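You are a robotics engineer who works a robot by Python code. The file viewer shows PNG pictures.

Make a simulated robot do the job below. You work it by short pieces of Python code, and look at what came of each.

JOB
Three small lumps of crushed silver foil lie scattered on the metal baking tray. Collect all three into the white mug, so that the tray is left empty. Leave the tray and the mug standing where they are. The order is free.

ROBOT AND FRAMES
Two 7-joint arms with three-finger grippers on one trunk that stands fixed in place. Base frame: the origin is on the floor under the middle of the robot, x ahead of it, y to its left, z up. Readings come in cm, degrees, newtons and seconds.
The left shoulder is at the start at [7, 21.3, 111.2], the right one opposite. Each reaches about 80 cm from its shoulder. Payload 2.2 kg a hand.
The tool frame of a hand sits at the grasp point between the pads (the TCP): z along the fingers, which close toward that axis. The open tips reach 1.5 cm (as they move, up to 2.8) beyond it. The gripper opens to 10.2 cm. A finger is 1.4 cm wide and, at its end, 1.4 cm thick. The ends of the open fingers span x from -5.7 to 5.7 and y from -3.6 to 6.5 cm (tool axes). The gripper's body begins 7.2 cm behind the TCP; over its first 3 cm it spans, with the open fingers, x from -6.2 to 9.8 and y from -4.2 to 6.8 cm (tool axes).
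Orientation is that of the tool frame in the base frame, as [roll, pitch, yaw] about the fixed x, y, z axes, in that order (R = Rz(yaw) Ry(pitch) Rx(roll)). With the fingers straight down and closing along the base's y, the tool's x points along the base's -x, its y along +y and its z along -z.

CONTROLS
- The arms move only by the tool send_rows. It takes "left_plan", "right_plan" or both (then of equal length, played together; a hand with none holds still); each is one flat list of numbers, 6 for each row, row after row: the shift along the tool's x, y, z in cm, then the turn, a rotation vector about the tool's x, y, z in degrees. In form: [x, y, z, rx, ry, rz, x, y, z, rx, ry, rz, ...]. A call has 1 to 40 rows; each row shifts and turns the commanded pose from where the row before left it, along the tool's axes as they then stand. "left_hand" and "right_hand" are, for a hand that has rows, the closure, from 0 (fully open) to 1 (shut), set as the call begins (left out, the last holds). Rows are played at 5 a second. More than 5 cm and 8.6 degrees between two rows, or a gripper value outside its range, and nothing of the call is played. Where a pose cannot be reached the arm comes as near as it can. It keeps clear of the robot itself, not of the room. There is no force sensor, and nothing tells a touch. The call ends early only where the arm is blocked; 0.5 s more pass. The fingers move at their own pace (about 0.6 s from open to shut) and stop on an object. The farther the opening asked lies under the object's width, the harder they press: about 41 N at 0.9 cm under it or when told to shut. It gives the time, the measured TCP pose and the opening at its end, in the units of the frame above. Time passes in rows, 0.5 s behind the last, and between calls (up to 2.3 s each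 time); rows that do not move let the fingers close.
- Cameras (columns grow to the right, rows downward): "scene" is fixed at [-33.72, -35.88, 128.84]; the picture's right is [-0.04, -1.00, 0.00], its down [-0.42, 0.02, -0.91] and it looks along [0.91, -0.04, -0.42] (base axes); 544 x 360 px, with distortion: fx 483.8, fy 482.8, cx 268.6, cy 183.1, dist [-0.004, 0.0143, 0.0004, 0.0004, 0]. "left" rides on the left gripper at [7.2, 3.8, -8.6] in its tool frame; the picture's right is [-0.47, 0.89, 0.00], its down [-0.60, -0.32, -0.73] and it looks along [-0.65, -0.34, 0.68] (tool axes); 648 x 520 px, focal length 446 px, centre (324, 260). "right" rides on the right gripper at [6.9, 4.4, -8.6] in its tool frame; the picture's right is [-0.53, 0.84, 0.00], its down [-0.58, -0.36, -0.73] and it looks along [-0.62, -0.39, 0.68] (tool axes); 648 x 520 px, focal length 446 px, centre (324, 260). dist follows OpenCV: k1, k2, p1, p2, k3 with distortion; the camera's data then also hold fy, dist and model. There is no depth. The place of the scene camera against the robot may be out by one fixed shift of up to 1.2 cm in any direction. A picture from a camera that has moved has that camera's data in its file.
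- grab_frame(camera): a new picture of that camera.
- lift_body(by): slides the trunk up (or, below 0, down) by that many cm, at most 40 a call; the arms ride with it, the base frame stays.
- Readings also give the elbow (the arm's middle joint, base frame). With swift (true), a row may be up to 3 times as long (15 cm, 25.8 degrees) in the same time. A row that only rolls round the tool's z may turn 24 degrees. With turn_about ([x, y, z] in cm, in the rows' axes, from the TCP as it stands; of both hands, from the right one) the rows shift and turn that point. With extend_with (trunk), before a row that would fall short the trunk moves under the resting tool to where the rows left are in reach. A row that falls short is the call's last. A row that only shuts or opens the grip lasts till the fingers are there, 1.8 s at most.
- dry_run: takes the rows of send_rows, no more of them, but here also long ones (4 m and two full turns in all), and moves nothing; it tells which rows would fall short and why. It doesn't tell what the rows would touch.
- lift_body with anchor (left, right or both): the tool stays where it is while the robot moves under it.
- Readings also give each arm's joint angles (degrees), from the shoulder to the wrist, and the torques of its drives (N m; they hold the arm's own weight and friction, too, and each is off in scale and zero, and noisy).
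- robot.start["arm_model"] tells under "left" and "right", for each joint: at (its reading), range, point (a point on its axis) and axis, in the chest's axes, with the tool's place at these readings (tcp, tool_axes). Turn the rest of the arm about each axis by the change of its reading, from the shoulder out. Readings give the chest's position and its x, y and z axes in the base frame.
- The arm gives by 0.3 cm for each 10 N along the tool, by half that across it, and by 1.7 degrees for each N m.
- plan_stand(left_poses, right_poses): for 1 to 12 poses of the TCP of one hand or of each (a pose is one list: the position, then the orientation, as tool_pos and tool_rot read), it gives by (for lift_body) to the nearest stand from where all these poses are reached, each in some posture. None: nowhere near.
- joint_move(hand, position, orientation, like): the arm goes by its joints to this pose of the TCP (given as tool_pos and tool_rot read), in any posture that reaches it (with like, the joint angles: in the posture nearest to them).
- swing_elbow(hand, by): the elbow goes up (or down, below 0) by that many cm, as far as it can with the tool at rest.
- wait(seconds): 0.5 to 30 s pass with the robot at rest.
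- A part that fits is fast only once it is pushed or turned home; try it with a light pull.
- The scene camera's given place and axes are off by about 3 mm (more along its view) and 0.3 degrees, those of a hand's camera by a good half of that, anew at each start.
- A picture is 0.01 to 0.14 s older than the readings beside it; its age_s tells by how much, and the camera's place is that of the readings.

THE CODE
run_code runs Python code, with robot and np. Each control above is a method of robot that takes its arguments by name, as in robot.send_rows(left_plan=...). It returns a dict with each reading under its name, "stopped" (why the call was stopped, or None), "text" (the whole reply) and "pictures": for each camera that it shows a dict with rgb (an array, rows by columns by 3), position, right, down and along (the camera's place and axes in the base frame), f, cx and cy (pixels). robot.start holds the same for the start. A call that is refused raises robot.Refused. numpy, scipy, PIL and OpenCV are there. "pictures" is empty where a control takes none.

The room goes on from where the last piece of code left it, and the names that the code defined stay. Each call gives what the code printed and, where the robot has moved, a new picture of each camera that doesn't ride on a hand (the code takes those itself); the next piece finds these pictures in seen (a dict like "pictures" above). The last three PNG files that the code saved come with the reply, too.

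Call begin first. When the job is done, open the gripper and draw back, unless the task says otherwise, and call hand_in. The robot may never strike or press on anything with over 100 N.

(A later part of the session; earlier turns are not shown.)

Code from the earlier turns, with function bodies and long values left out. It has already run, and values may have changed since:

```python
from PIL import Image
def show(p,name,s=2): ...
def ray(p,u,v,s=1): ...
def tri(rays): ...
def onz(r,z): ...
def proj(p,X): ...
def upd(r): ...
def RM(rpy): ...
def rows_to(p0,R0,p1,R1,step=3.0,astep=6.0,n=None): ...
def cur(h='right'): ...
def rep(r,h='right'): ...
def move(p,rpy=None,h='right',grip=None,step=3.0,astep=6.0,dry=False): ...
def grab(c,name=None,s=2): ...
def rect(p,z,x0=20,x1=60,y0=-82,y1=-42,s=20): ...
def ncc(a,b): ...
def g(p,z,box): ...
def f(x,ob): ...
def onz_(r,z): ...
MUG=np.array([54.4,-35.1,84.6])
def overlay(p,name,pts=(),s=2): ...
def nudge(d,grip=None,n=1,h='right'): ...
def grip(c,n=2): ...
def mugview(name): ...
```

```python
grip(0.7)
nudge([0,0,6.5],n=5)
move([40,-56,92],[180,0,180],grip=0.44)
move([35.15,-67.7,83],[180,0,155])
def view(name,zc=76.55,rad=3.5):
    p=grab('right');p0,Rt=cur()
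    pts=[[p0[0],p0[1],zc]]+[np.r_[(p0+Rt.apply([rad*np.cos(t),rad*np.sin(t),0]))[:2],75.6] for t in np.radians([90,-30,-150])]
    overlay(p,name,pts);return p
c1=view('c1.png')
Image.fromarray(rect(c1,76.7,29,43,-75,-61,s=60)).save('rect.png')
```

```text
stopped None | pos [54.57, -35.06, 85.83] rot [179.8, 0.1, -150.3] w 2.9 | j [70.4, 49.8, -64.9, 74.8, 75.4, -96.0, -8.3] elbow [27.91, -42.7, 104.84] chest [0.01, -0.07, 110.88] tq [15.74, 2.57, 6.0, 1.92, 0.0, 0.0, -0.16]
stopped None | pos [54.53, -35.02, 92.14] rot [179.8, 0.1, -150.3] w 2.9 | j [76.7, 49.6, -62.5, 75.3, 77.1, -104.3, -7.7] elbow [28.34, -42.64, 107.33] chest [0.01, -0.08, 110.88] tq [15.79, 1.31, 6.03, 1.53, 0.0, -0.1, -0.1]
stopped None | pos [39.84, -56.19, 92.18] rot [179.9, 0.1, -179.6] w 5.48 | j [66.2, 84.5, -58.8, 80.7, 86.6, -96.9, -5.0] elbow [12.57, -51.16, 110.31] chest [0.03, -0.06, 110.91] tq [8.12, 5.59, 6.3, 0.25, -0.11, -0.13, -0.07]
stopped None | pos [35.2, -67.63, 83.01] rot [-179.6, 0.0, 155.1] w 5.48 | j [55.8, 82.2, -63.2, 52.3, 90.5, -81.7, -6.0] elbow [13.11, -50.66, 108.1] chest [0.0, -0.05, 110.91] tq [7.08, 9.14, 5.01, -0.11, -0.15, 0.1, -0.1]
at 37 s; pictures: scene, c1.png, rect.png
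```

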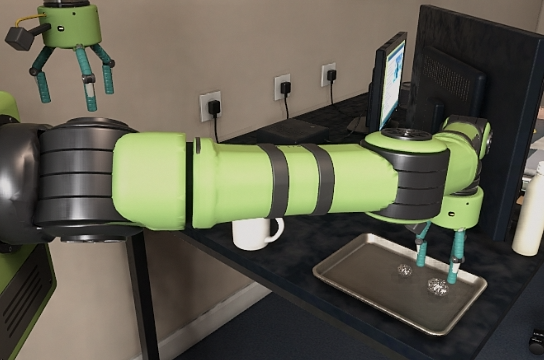

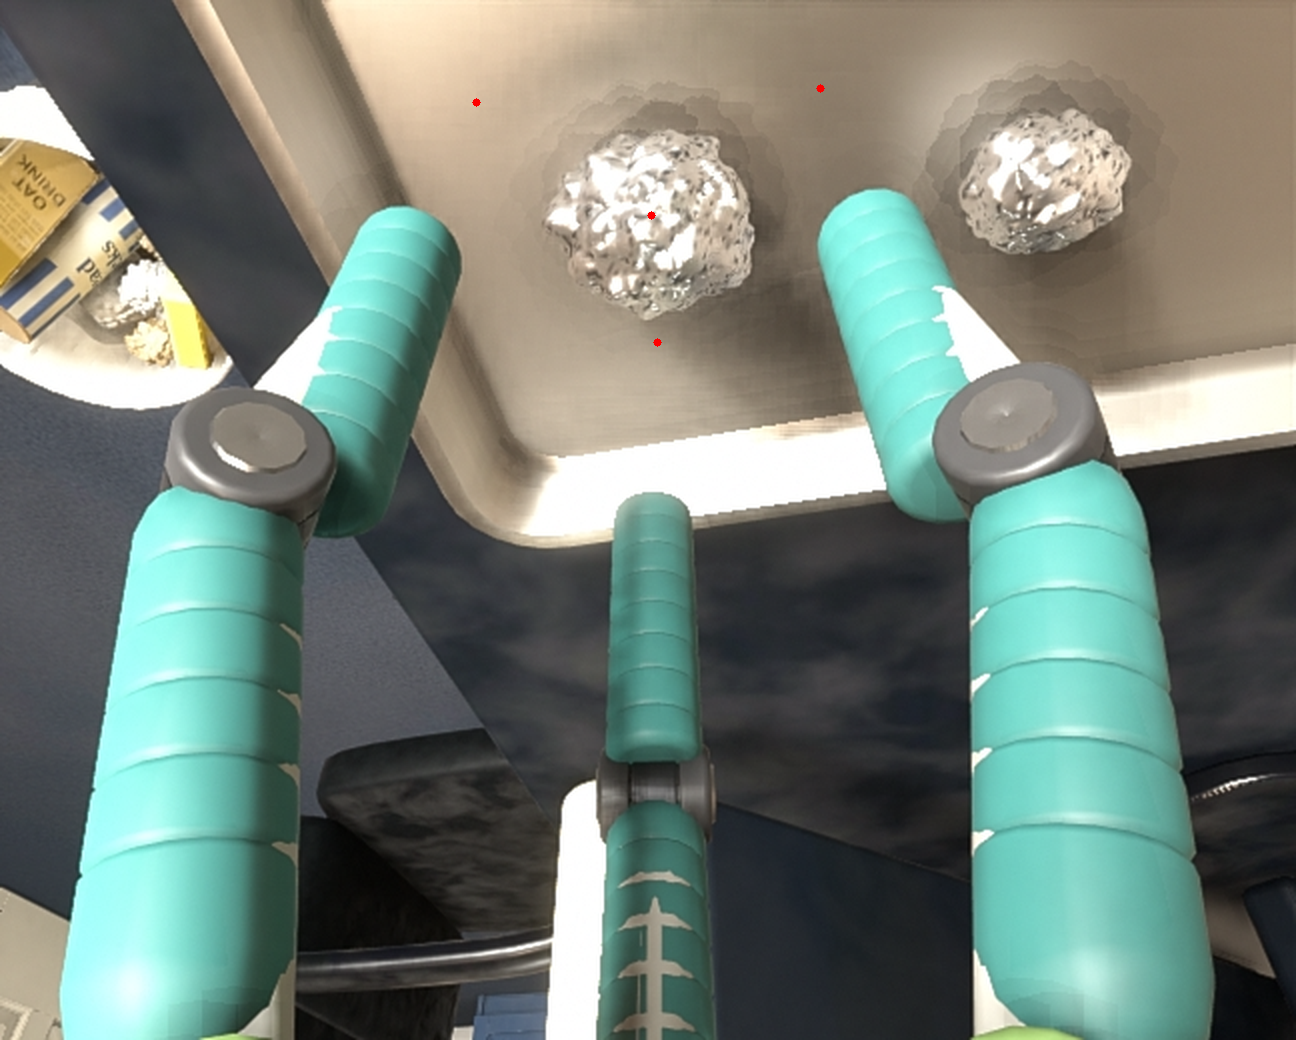

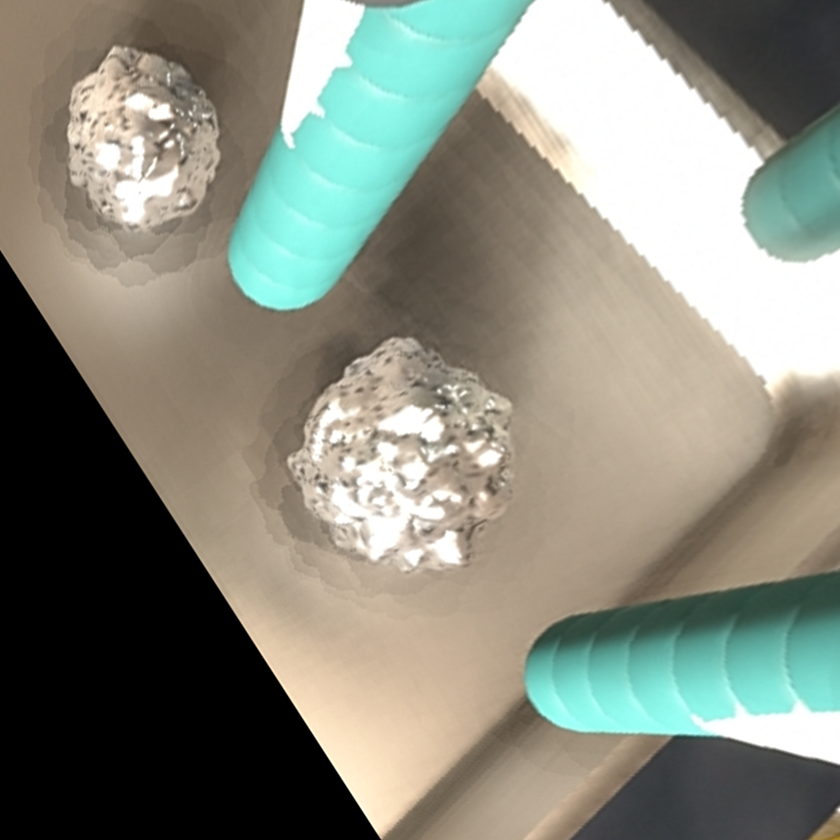

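```python
move([35.3,-67.7,80.0],[180,0,155],step=1.0)
p0,_=cur(); nudge([35.3-p0[0],-67.7-p0[1],78.5-p0[2]],n=3)
c2=grab('right','c2.png')
grip(0.56);grip(0.64);grip(0.71)
c3=grab('right','c3.png')
```

```text
stopped None | pos [35.4, -67.66, 80.04] rot [179.7, 0.2, 154.7] w 5.48 | j [52.5, 79.8, -63.8, 48.8, 92.7, -77.6, -7.5] elbow [13.78, -50.46, 106.94] chest [0.02, -0.08, 110.91] tq [7.54, 10.23, 4.42, -0.41, 0.06, 0.06, -0.03]
stopped None | pos [35.37, -67.64, 78.54] rot [179.7, 0.3, 154.7] w 5.48 | j [50.3, 78.2, -64.6, 46.6, 94.1, -74.7, -8.6] elbow [14.37, -50.28, 107.07] chest [0.04, 0.01, 111.6] tq [7.49, 10.39, 4.01, -0.2, -0.03, 0.13, -0.09]
stopped None | pos [35.38, -67.64, 78.52] rot [179.8, 0.3, 154.7] w 4.3 | j [50.3, 78.2, -64.6, 46.7, 94.1, -74.7, -8.5] elbow [14.37, -50.28, 107.07] chest [0.05, -0.01, 111.58] tq [7.82, 9.8, 4.23, -0.4, -0.05, -0.04, -0.06]
stopped None | pos [35.38, -67.63, 78.51] rot [179.7, 0.2, 154.7] w 3.47 | j [50.3, 78.2, -64.6, 46.7, 94.1, -74.7, -8.5] elbow [14.37, -50.28, 107.07] chest [0.05, -0.01, 111.58] tq [7.92, 10.12, 4.34, -0.52, -0.03, 0.01, -0.09]
stopped None | pos [35.38, -67.62, 78.56] rot [179.8, 0.3, 154.7] w 3.05 | j [50.3, 78.2, -64.6, 46.7, 94.1, -74.7, -8.5] elbow [14.37, -50.28, 107.07] chest [0.04, 0.01, 111.58] tq [7.41, 10.44, 4.22, -0.43, -0.02, 0.05, -0.11]
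at 41 s; pictures: scene, c2.png, c3.png
```

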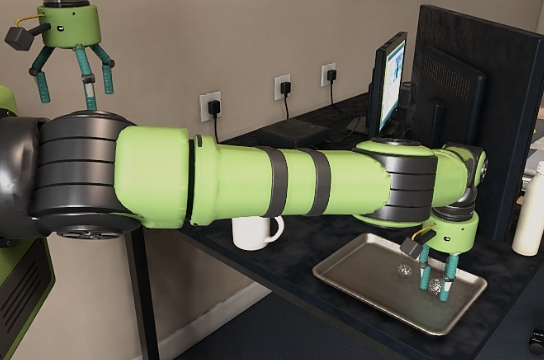

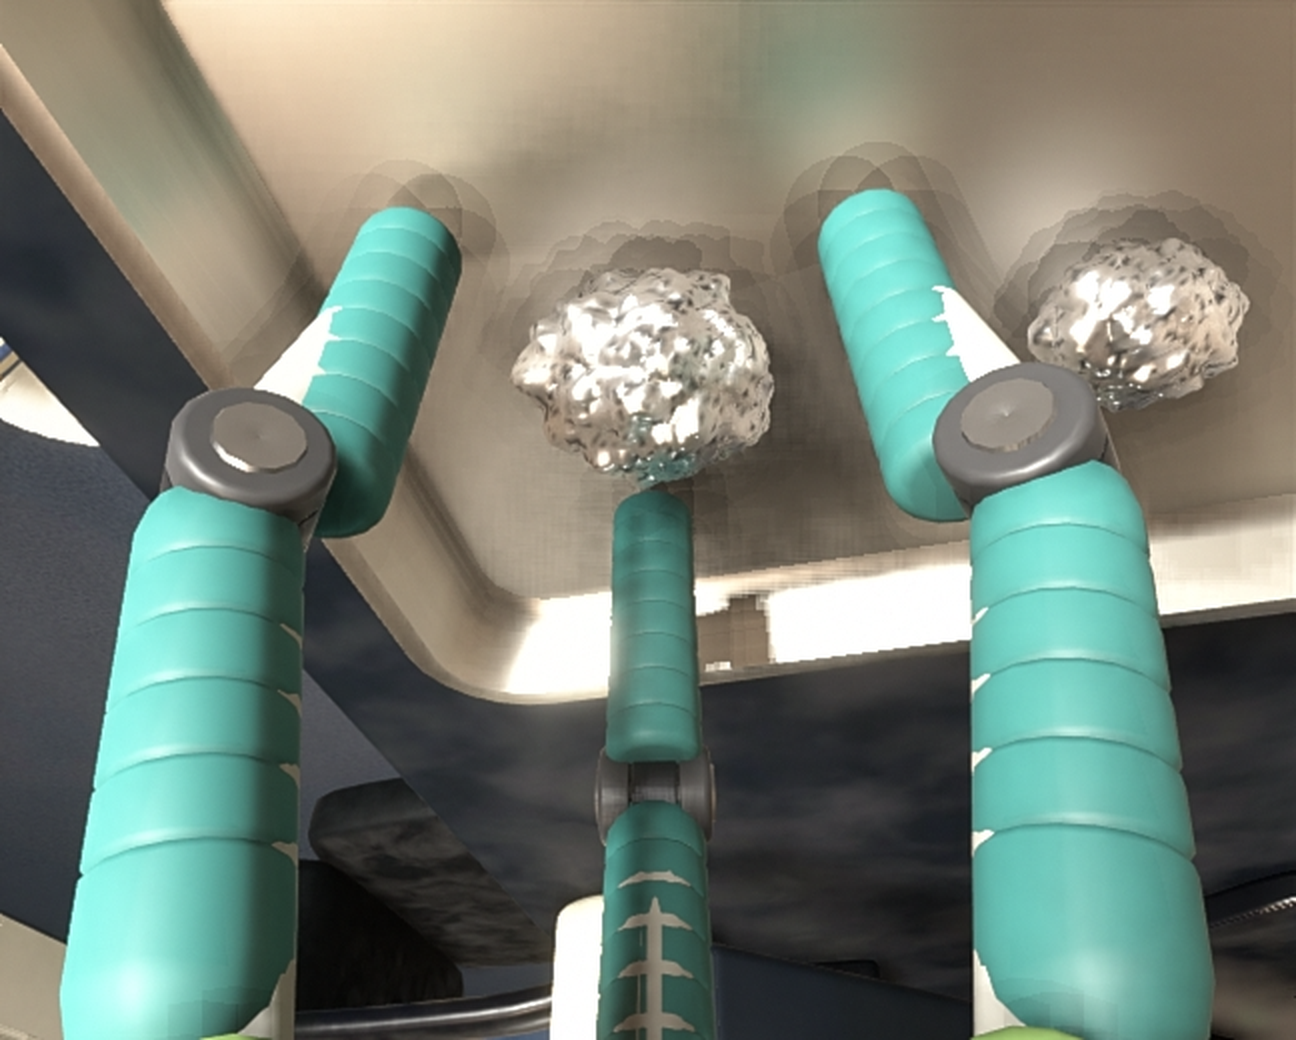

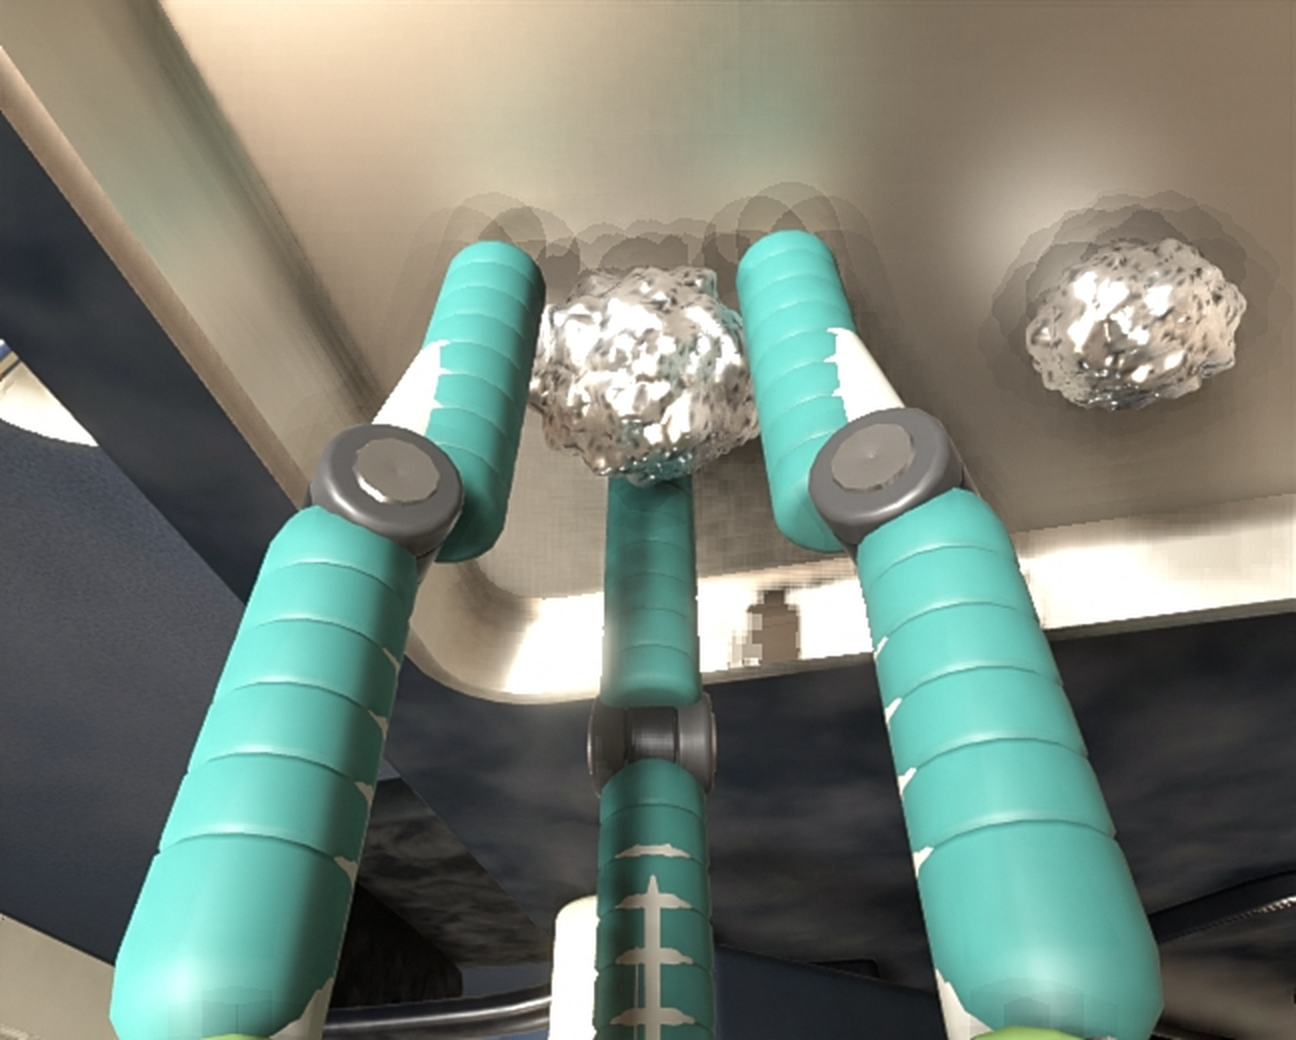

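```python
grip(0.75)
nudge([0,0,4],n=4)
c4=grab('right','c4.png')
```

```text
stopped None | pos [35.38, -67.62, 78.56] rot [179.8, 0.3, 154.7] w 2.97 | j [50.3, 78.3, -64.6, 46.9, 94.1, -74.7, -8.4] elbow [14.37, -50.28, 107.07] chest [0.05, -0.01, 111.58] tq [7.86, 10.15, 4.5, -0.69, 0.0, 0.01, -0.09]
stopped None | pos [35.26, -67.75, 82.36] rot [179.8, 0.3, 154.6] w 2.97 | j [53.8, 81.4, -62.5, 50.8, 91.5, -80.1, -6.7] elbow [13.58, -50.79, 108.22] chest [0.04, -0.0, 111.58] tq [8.49, 9.15, 4.75, -0.48, -0.06, -0.09, -0.16]
at 44 s; pictures: scene, c4.png
```

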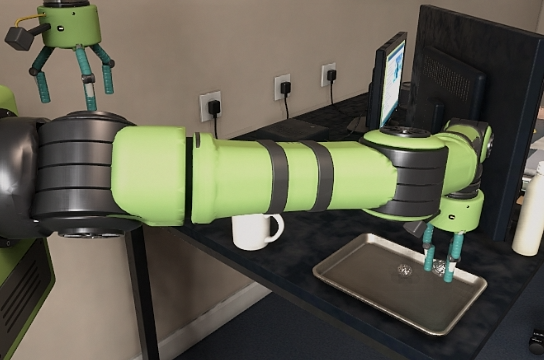

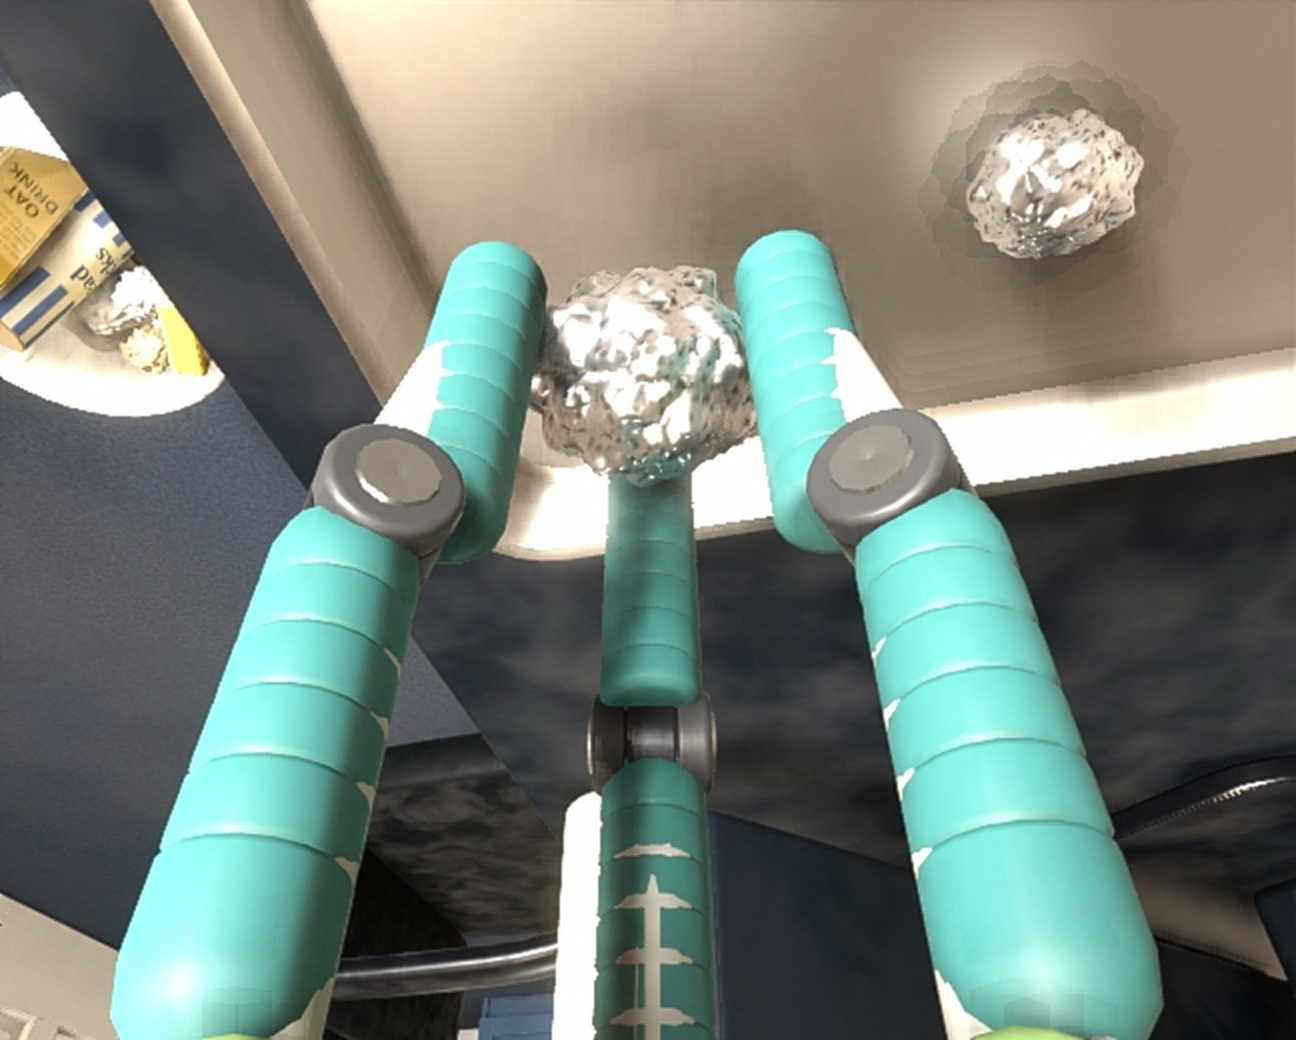

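```python
move([41.5,-55,92],[180,0,180],step=2.5,astep=4)
move([54.5,-35.1,92],[180,0,-150],step=2.5,astep=4)
move([54.5,-35.08,88.6],[180,0,-150],step=1.2)
c5=mugview('c5.png')
```

```text
stopped None | pos [41.56, -55.06, 92.21] rot [-179.9, -0.1, 180.0] w 2.97 | j [63.9, 80.6, -54.9, 79.3, 84.0, -98.5, -2.9] elbow [14.26, -50.63, 109.98] chest [0.05, -0.02, 111.58] tq [9.65, 5.12, 6.21, 0.34, 0.06, -0.03, -0.12]
stopped None | pos [54.37, -34.88, 91.89] rot [-179.9, -0.1, -149.9] w 2.97 | j [75.2, 49.4, -61.6, 75.9, 76.1, -104.0, -7.6] elbow [28.25, -42.45, 107.23] chest [-0.0, -0.19, 111.39] tq [15.3, 1.68, 5.99, 1.37, -0.01, 0.11, -0.14]
stopped None | pos [54.61, -35.11, 88.52] rot [179.7, 0.0, -150.2] w 2.97 | j [73.6, 49.9, -65.0, 74.8, 76.8, -98.9, -8.4] elbow [28.09, -42.84, 106.48] chest [0.12, 0.01, 111.15] tq [15.21, 2.04, 5.61, 1.4, -0.13, 0.15, -0.09]
at 49 s; pictures: scene, c5.png
```

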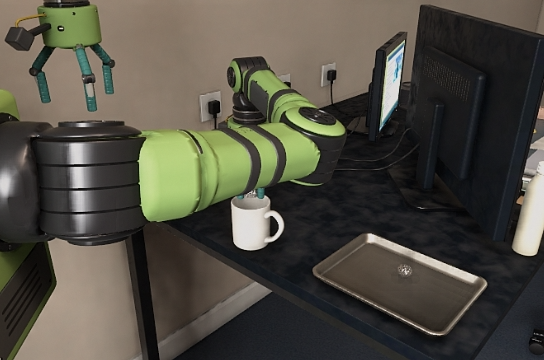

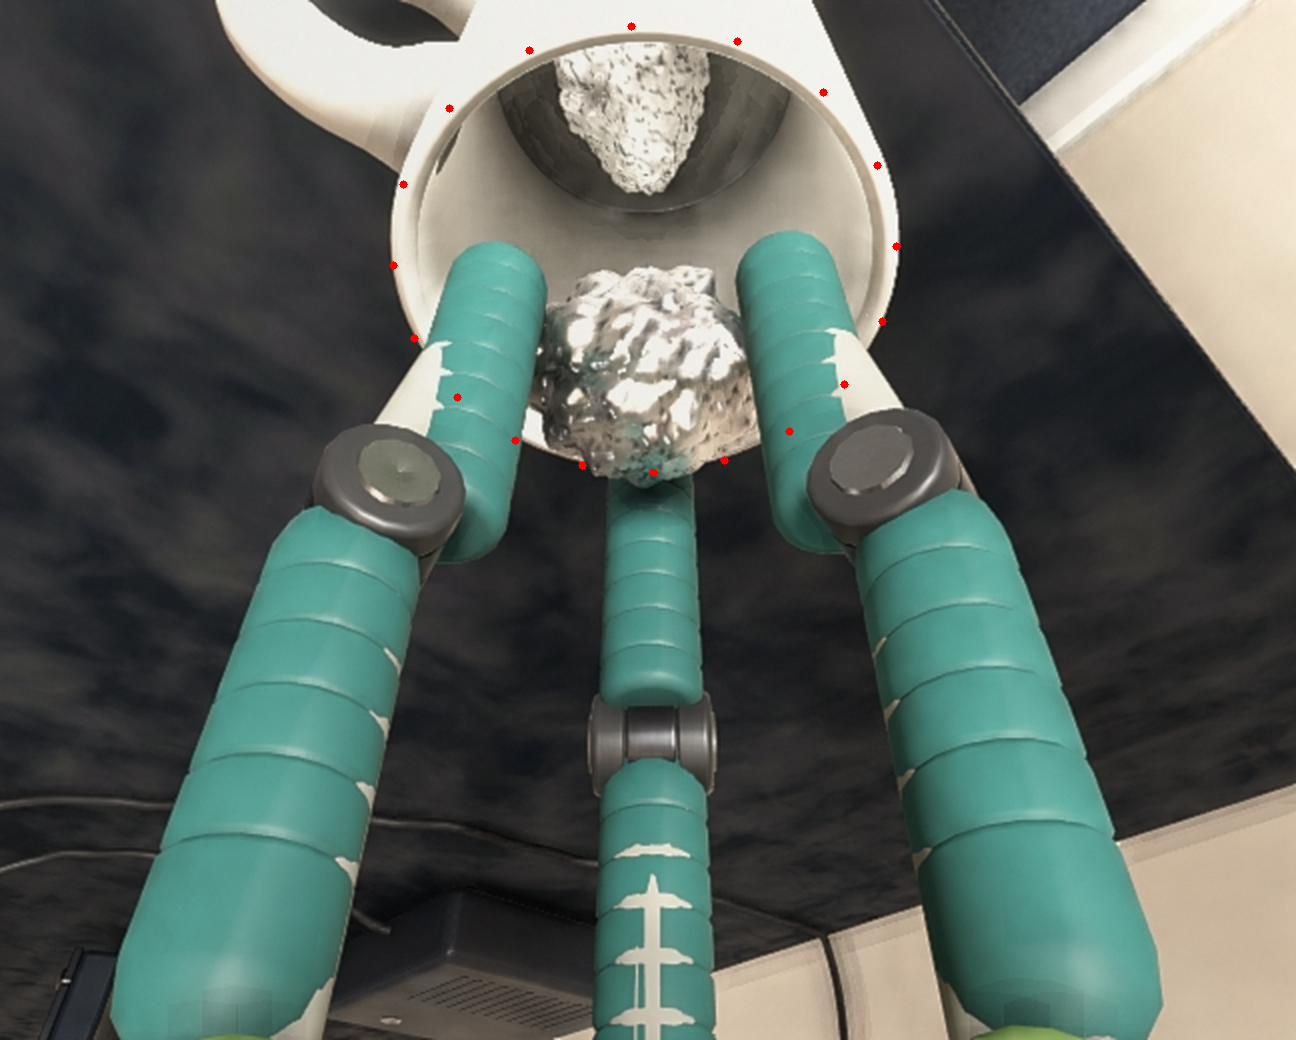

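```python
nudge([-0.1,0.03,-2.8],n=5)
grip(0.615,n=4)
c7=grab('right','c7.png')
```

```text
stopped None | pos [54.45, -35.14, 85.7] rot [179.8, -0.1, -150.2] w 2.97 | j [70.5, 49.8, -65.4, 74.4, 75.7, -95.5, -8.7] elbow [27.54, -42.8, 105.17] chest [0.12, 0.02, 111.15] tq [15.29, 1.79, 5.88, 1.44, -0.02, 0.08, -0.12]
stopped None | pos [54.46, -35.13, 85.69] rot [179.8, 0.0, -150.0] w 3.7 | j [70.5, 49.8, -65.4, 74.4, 75.6, -95.5, -8.7] elbow [27.54, -42.8, 105.17] chest [0.12, 0.02, 111.15] tq [15.67, 2.76, 5.94, 1.75, 0.01, 0.01, -0.12]
at 52 s; pictures: scene, c7.png
```

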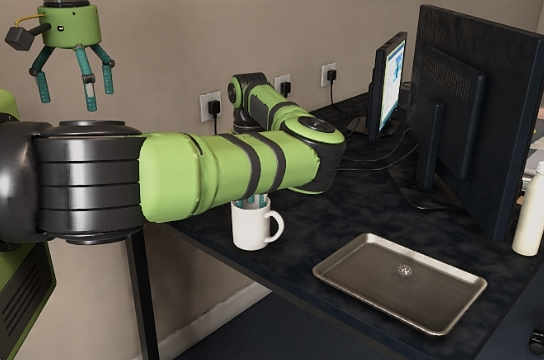

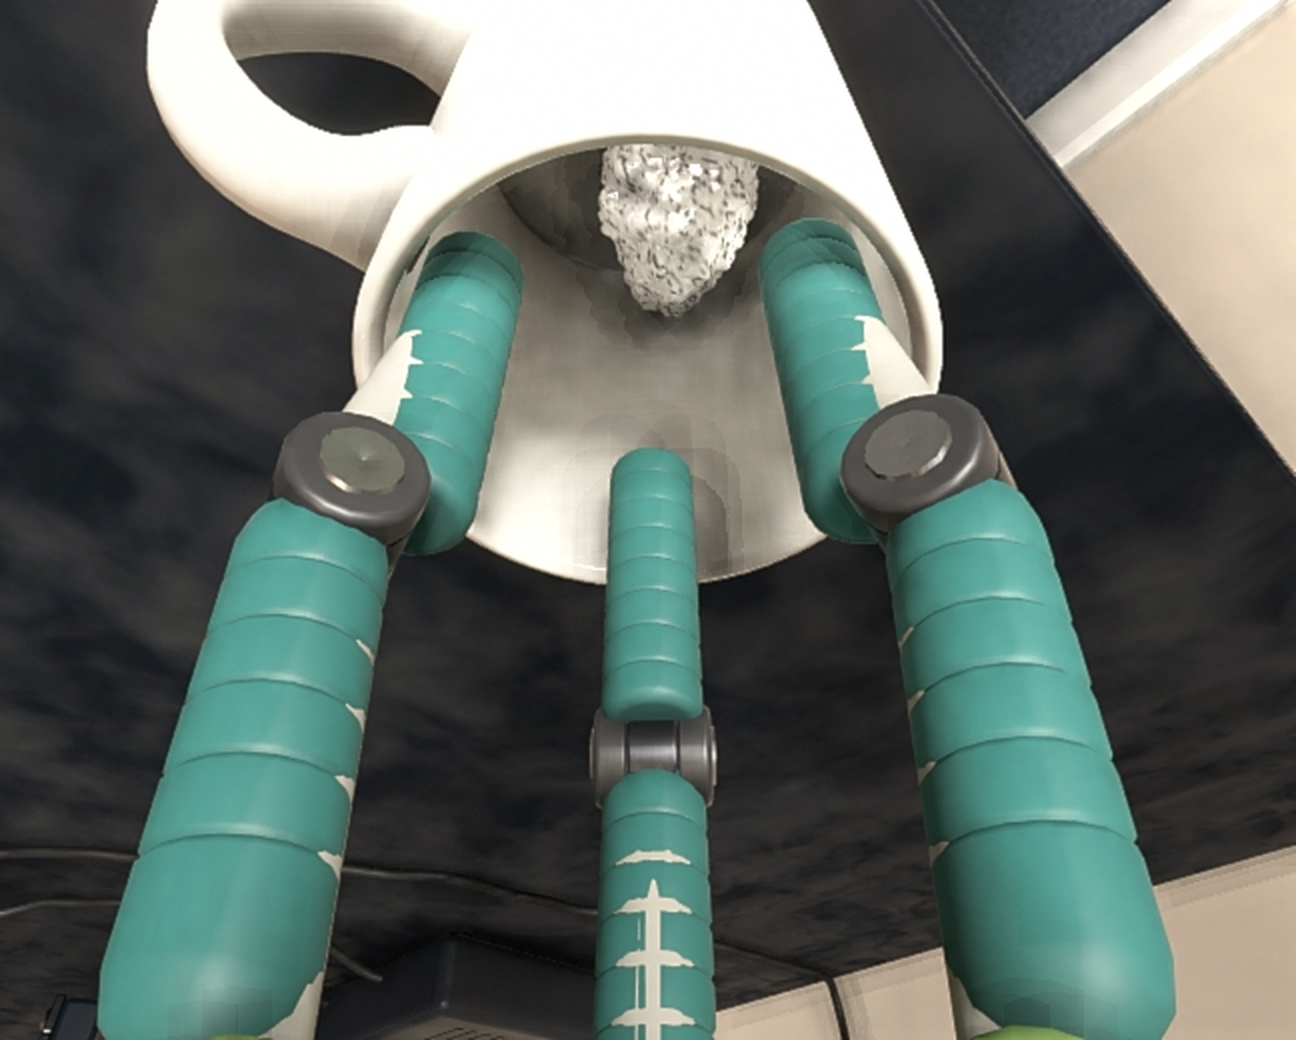

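```python
grip(0.7)
nudge([0,0,6.5],n=5)
move([57,-35.1,92],[180,0,-150])
c8=grab('right','c8.png')
move([42,-56,92],[180,0,180],grip=0.5)
move([40.55,-63.4,83],[180,0,180])
b1=view('b1.png',rad=3.2)
```

```text
stopped None | pos [54.46, -35.13, 85.69] rot [179.8, 0.0, -150.1] w 2.8 | j [70.5, 49.8, -65.4, 74.4, 75.7, -95.5, -8.7] elbow [27.54, -42.8, 105.17] chest [0.12, 0.02, 111.15] tq [15.91, 2.81, 6.1, 1.58, -0.01, -0.01, -0.11]
stopped None | pos [54.53, -35.01, 92.2] rot [179.8, 0.2, -150.1] w 2.8 | j [76.9, 49.5, -63.0, 74.8, 77.3, -103.8, -8.2] elbow [28.3, -42.25, 107.57] chest [0.11, 0.03, 111.15] tq [16.54, 1.1, 6.02, 0.97, 0.0, -0.05, -0.17]
stopped None | pos [57.03, -35.23, 92.18] rot [179.9, -0.1, -149.7] w 2.8 | j [79.1, 44.4, -63.9, 64.8, 74.9, -103.2, -13.5] elbow [30.27, -40.64, 108.27] chest [0.1, 0.01, 111.15] tq [16.98, 1.47, 5.11, 2.11, -0.1, 0.12, -0.12]
stopped None | pos [41.93, -56.06, 91.97] rot [-180.0, -0.1, 179.7] w 4.94 | j [68.5, 80.1, -59.3, 76.0, 84.2, -98.3, -5.2] elbow [14.5, -50.37, 109.76] chest [0.02, 0.01, 110.85] tq [9.66, 4.23, 6.21, 0.71, -0.09, -0.11, -0.15]
stopped None | pos [40.52, -63.27, 82.9] rot [-179.9, -0.2, -179.7] w 4.94 | j [59.5, 76.1, -62.1, 55.3, 85.1, -84.6, -22.7] elbow [16.08, -49.93, 107.0] chest [-0.01, 0.01, 110.85] tq [8.81, 7.88, 4.69, 0.71, -0.13, 0.14, -0.05]
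at 59 s; pictures: scene, c8.png, b1.png
```

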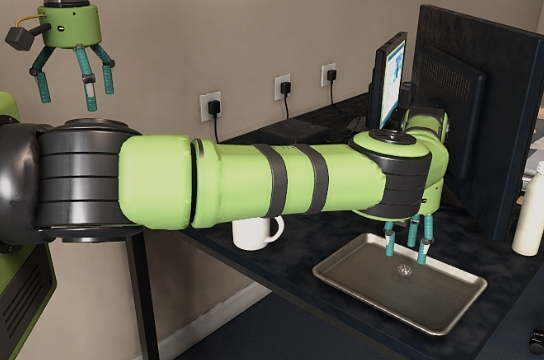

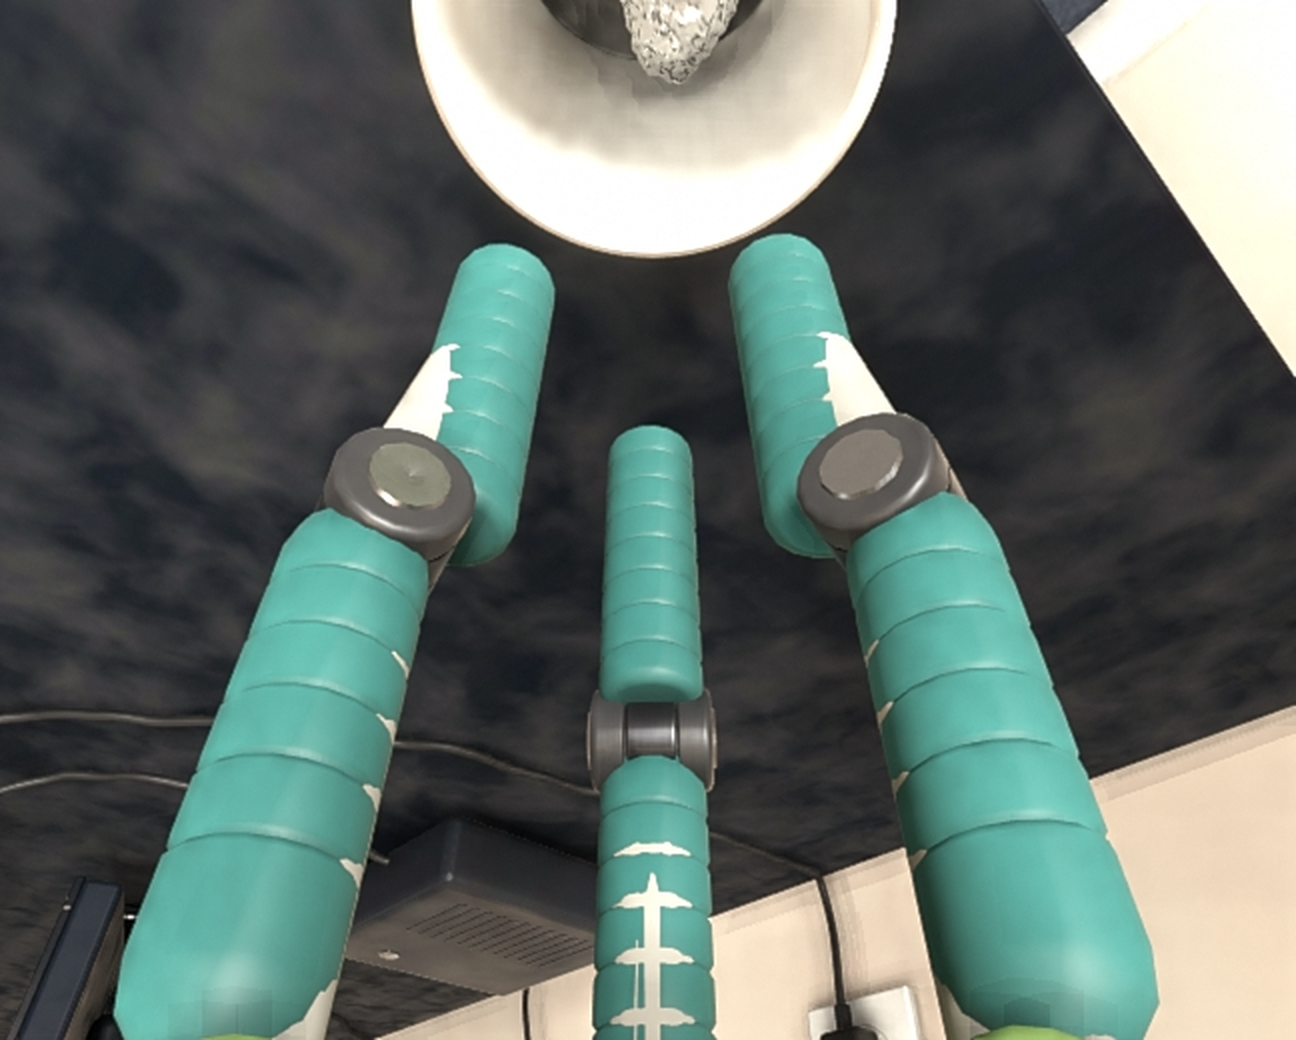

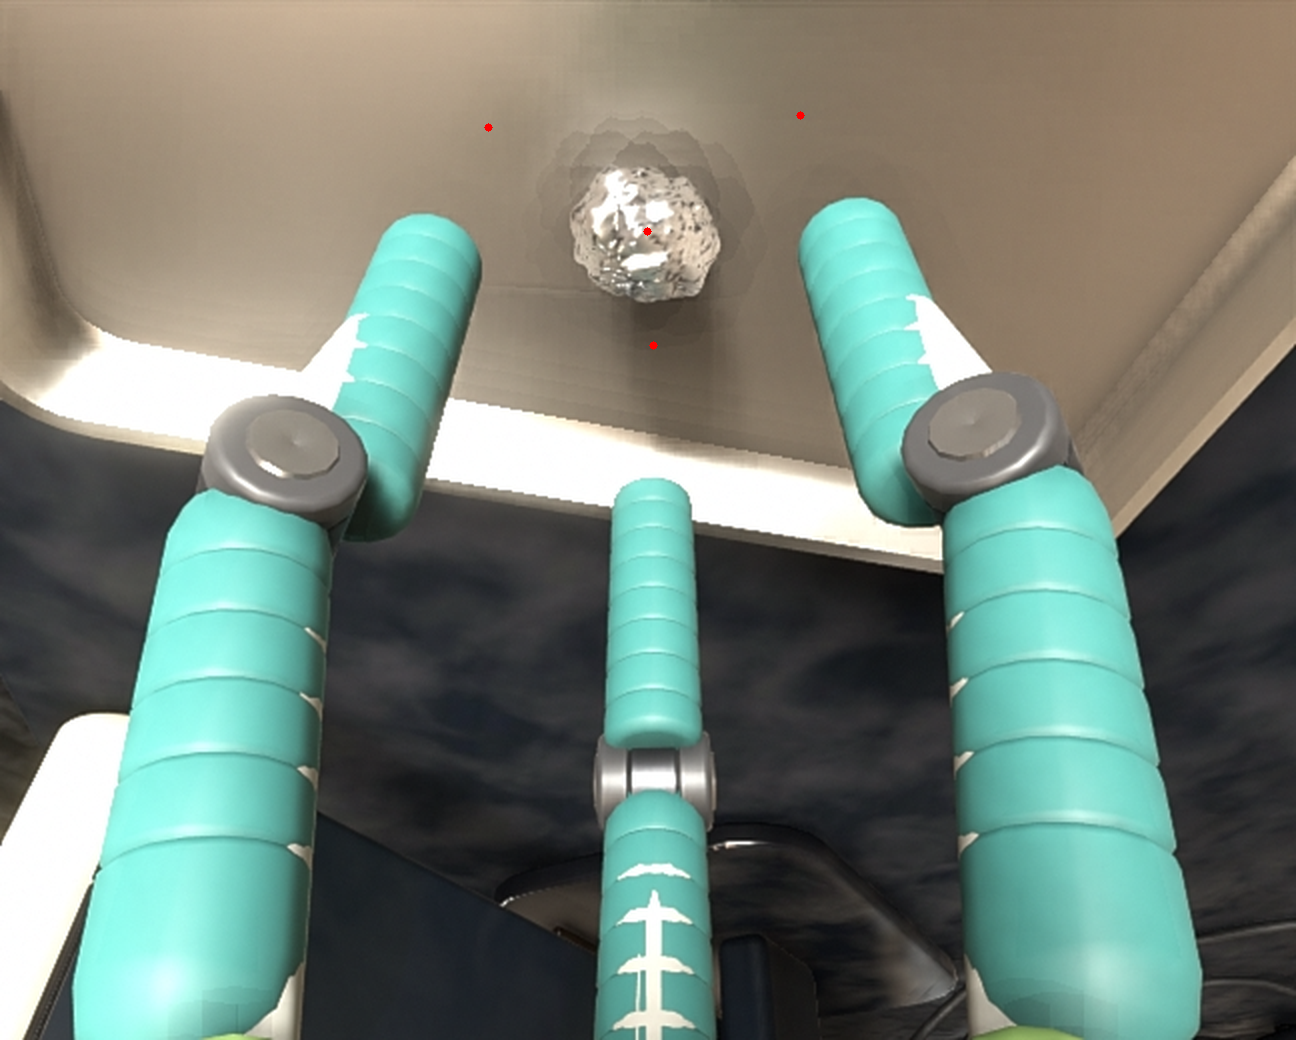

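```python
move([40.6,-63.35,80.0],[180,0,180],step=1.0)
p0,_=cur(); nudge([40.6-p0[0],-63.35-p0[1],78.45-p0[2]],n=3)
grip(0.65);grip(0.74);grip(0.82)
b3=grab('right','b3.png')
```

```text
stopped None | pos [40.67, -63.35, 80.09] rot [-179.7, 0.3, 179.7] w 4.94 | j [58.0, 74.6, -65.7, 52.5, 87.5, -79.4, -23.4] elbow [16.53, -49.68, 106.55] chest [-0.06, -0.0, 111.1] tq [9.32, 7.71, 4.84, -0.19, 0.02, 0.11, -0.14]
stopped None | pos [40.53, -63.28, 78.54] rot [-179.6, 0.3, 179.7] w 4.94 | j [56.1, 73.3, -65.8, 50.7, 88.1, -77.1, -24.2] elbow [17.1, -49.56, 105.98] chest [-0.08, 0.01, 111.1] tq [9.29, 7.76, 4.68, -0.08, -0.02, 0.09, -0.12]
stopped None | pos [40.53, -63.26, 78.53] rot [179.8, 0.5, 179.8] w 3.41 | j [56.1, 73.0, -65.6, 49.9, 88.5, -77.4, -24.9] elbow [16.83, -49.42, 105.63] chest [-0.08, 0.01, 111.1] tq [9.84, 8.2, 4.68, 0.11, -0.04, 0.04, -0.07]
stopped None | pos [40.53, -63.26, 78.53] rot [-179.7, 0.3, 179.8] w 2.41 | j [56.0, 73.3, -65.7, 50.8, 88.1, -77.1, -24.2] elbow [16.86, -49.59, 105.74] chest [-0.08, 0.01, 111.1] tq [9.11, 8.65, 4.78, -0.03, -0.03, 0.0, -0.08]
stopped None | pos [40.53, -63.26, 78.53] rot [179.8, 0.5, 179.8] w 1.61 | j [56.1, 73.1, -65.6, 49.9, 88.5, -77.4, -24.9] elbow [17.09, -49.18, 105.97] chest [-0.08, 0.01, 111.1] tq [10.01, 7.9, 4.5, -0.09, -0.07, 0.03, -0.08]
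at 64 s; pictures: scene, b3.png
```

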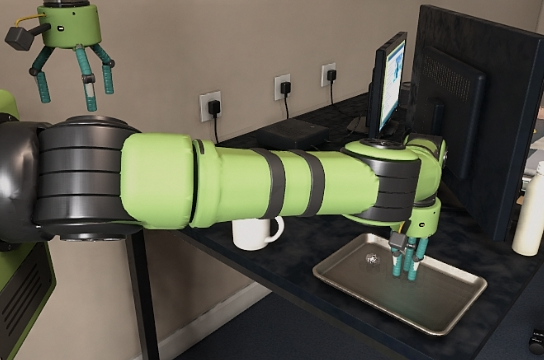

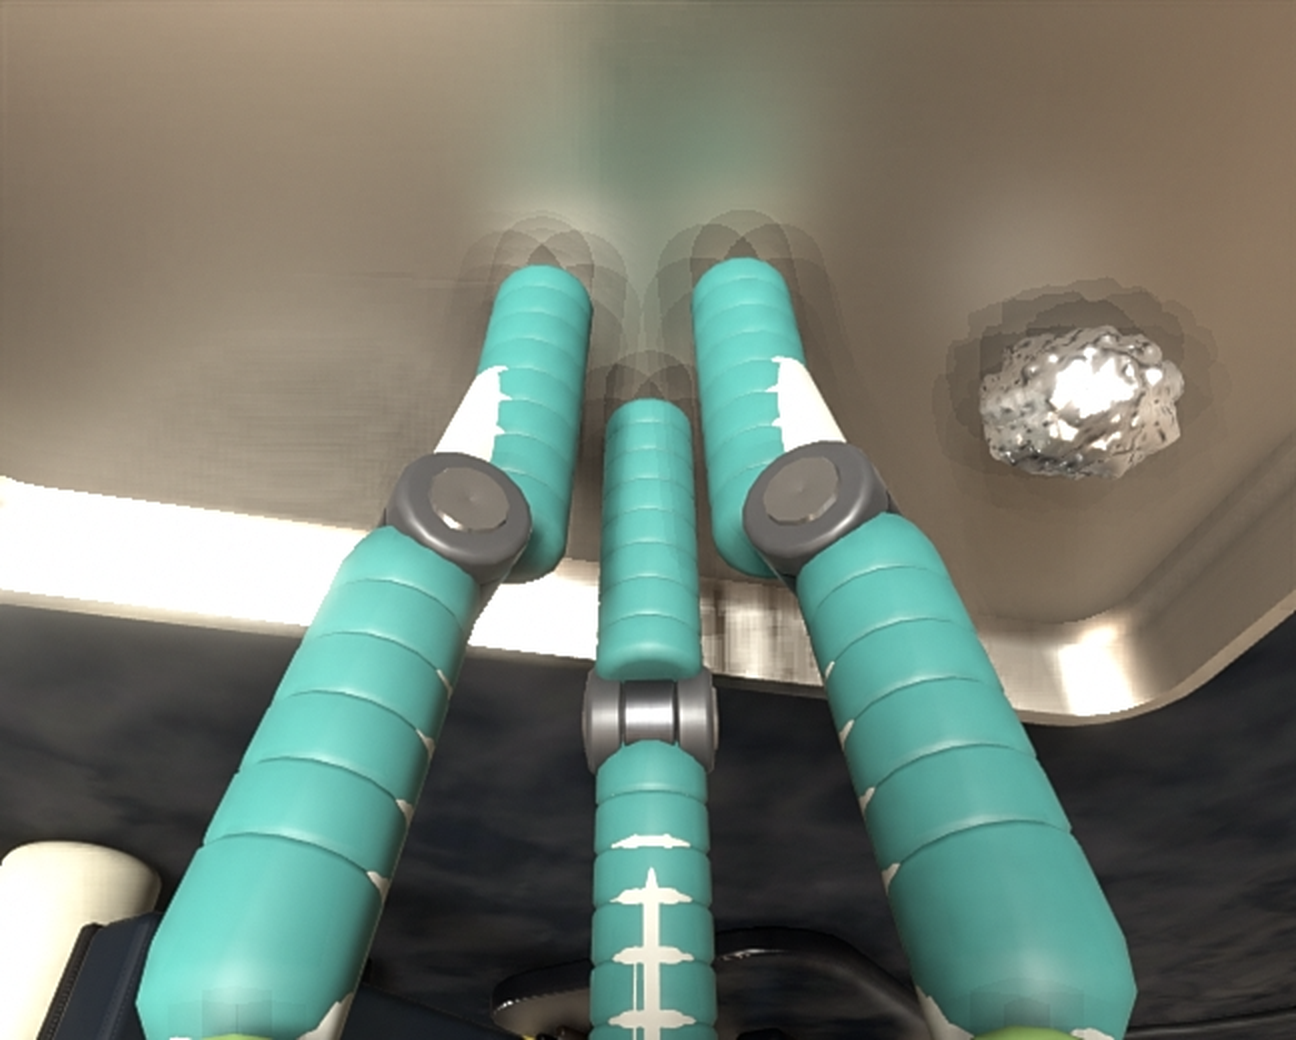

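```python
Bn=onz(ray(b3,1082,402,2),76.5);print(Bn)
nudge([0,0,4.5],n=3)
grip(0.5)
move([Bn[0],Bn[1],83],[180,0,180])
b4=view('b4.png',rad=3.2)
move([Bn[0],Bn[1],83],[180,0,-130])
b5=view('b5.png',rad=3.2)
move([Bn[0],Bn[1],83],[180,0,130],astep=8)
b6=view('b6.png',rad=3.2)
```

```text
[ 44.71 -58.13  76.5 ]
stopped None | pos [40.54, -63.18, 82.98] rot [179.9, 0.5, 179.8] w 1.61 | j [60.0, 76.4, -63.6, 54.9, 86.4, -83.4, -22.7] elbow [16.0, -50.16, 107.57] chest [-0.09, 0.02, 111.1] tq [9.54, 7.52, 5.19, 0.31, 0.0, -0.12, -0.04]
stopped None | pos [40.55, -63.19, 82.98] rot [179.9, 0.5, 179.8] w 4.94 | j [60.0, 76.4, -63.6, 54.9, 86.5, -83.5, -22.7] elbow [16.0, -50.16, 107.57] chest [-0.08, 0.01, 111.1] tq [9.55, 7.28, 5.02, 0.24, -0.01, 0.05, -0.13]
stopped None | pos [44.84, -58.37, 82.84] rot [179.9, -0.2, -179.9] w 4.94 | j [62.6, 70.4, -63.2, 58.2, 82.1, -86.3, -14.1] elbow [18.75, -48.83, 106.66] chest [-0.07, 0.02, 111.1] tq [11.62, 5.96, 4.97, 1.05, -0.1, -0.04, -0.16]
stopped None | pos [44.59, -58.02, 83.09] rot [180.0, -0.2, -130.0] w 4.94 | j [65.4, 71.9, -67.6, 60.4, 83.9, -85.6, -62.7] elbow [18.21, -49.13, 107.11] chest [-0.06, -0.1, 110.91] tq [11.51, 5.72, 5.06, 0.96, -0.04, -0.1, -0.21]
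stopped None | pos [44.84, -58.23, 83.01] rot [-180.0, 0.1, 129.9] w 4.94 | j [62.5, 71.0, -63.6, 59.4, 82.3, -85.8, 36.8] elbow [18.5, -48.96, 106.46] chest [-0.05, 0.07, 111.41] tq [11.16, 6.08, 5.33, 0.52, -0.11, -0.08, -0.05]
at 73 s; pictures: scene, b4.png, b5.png, b6.png
```

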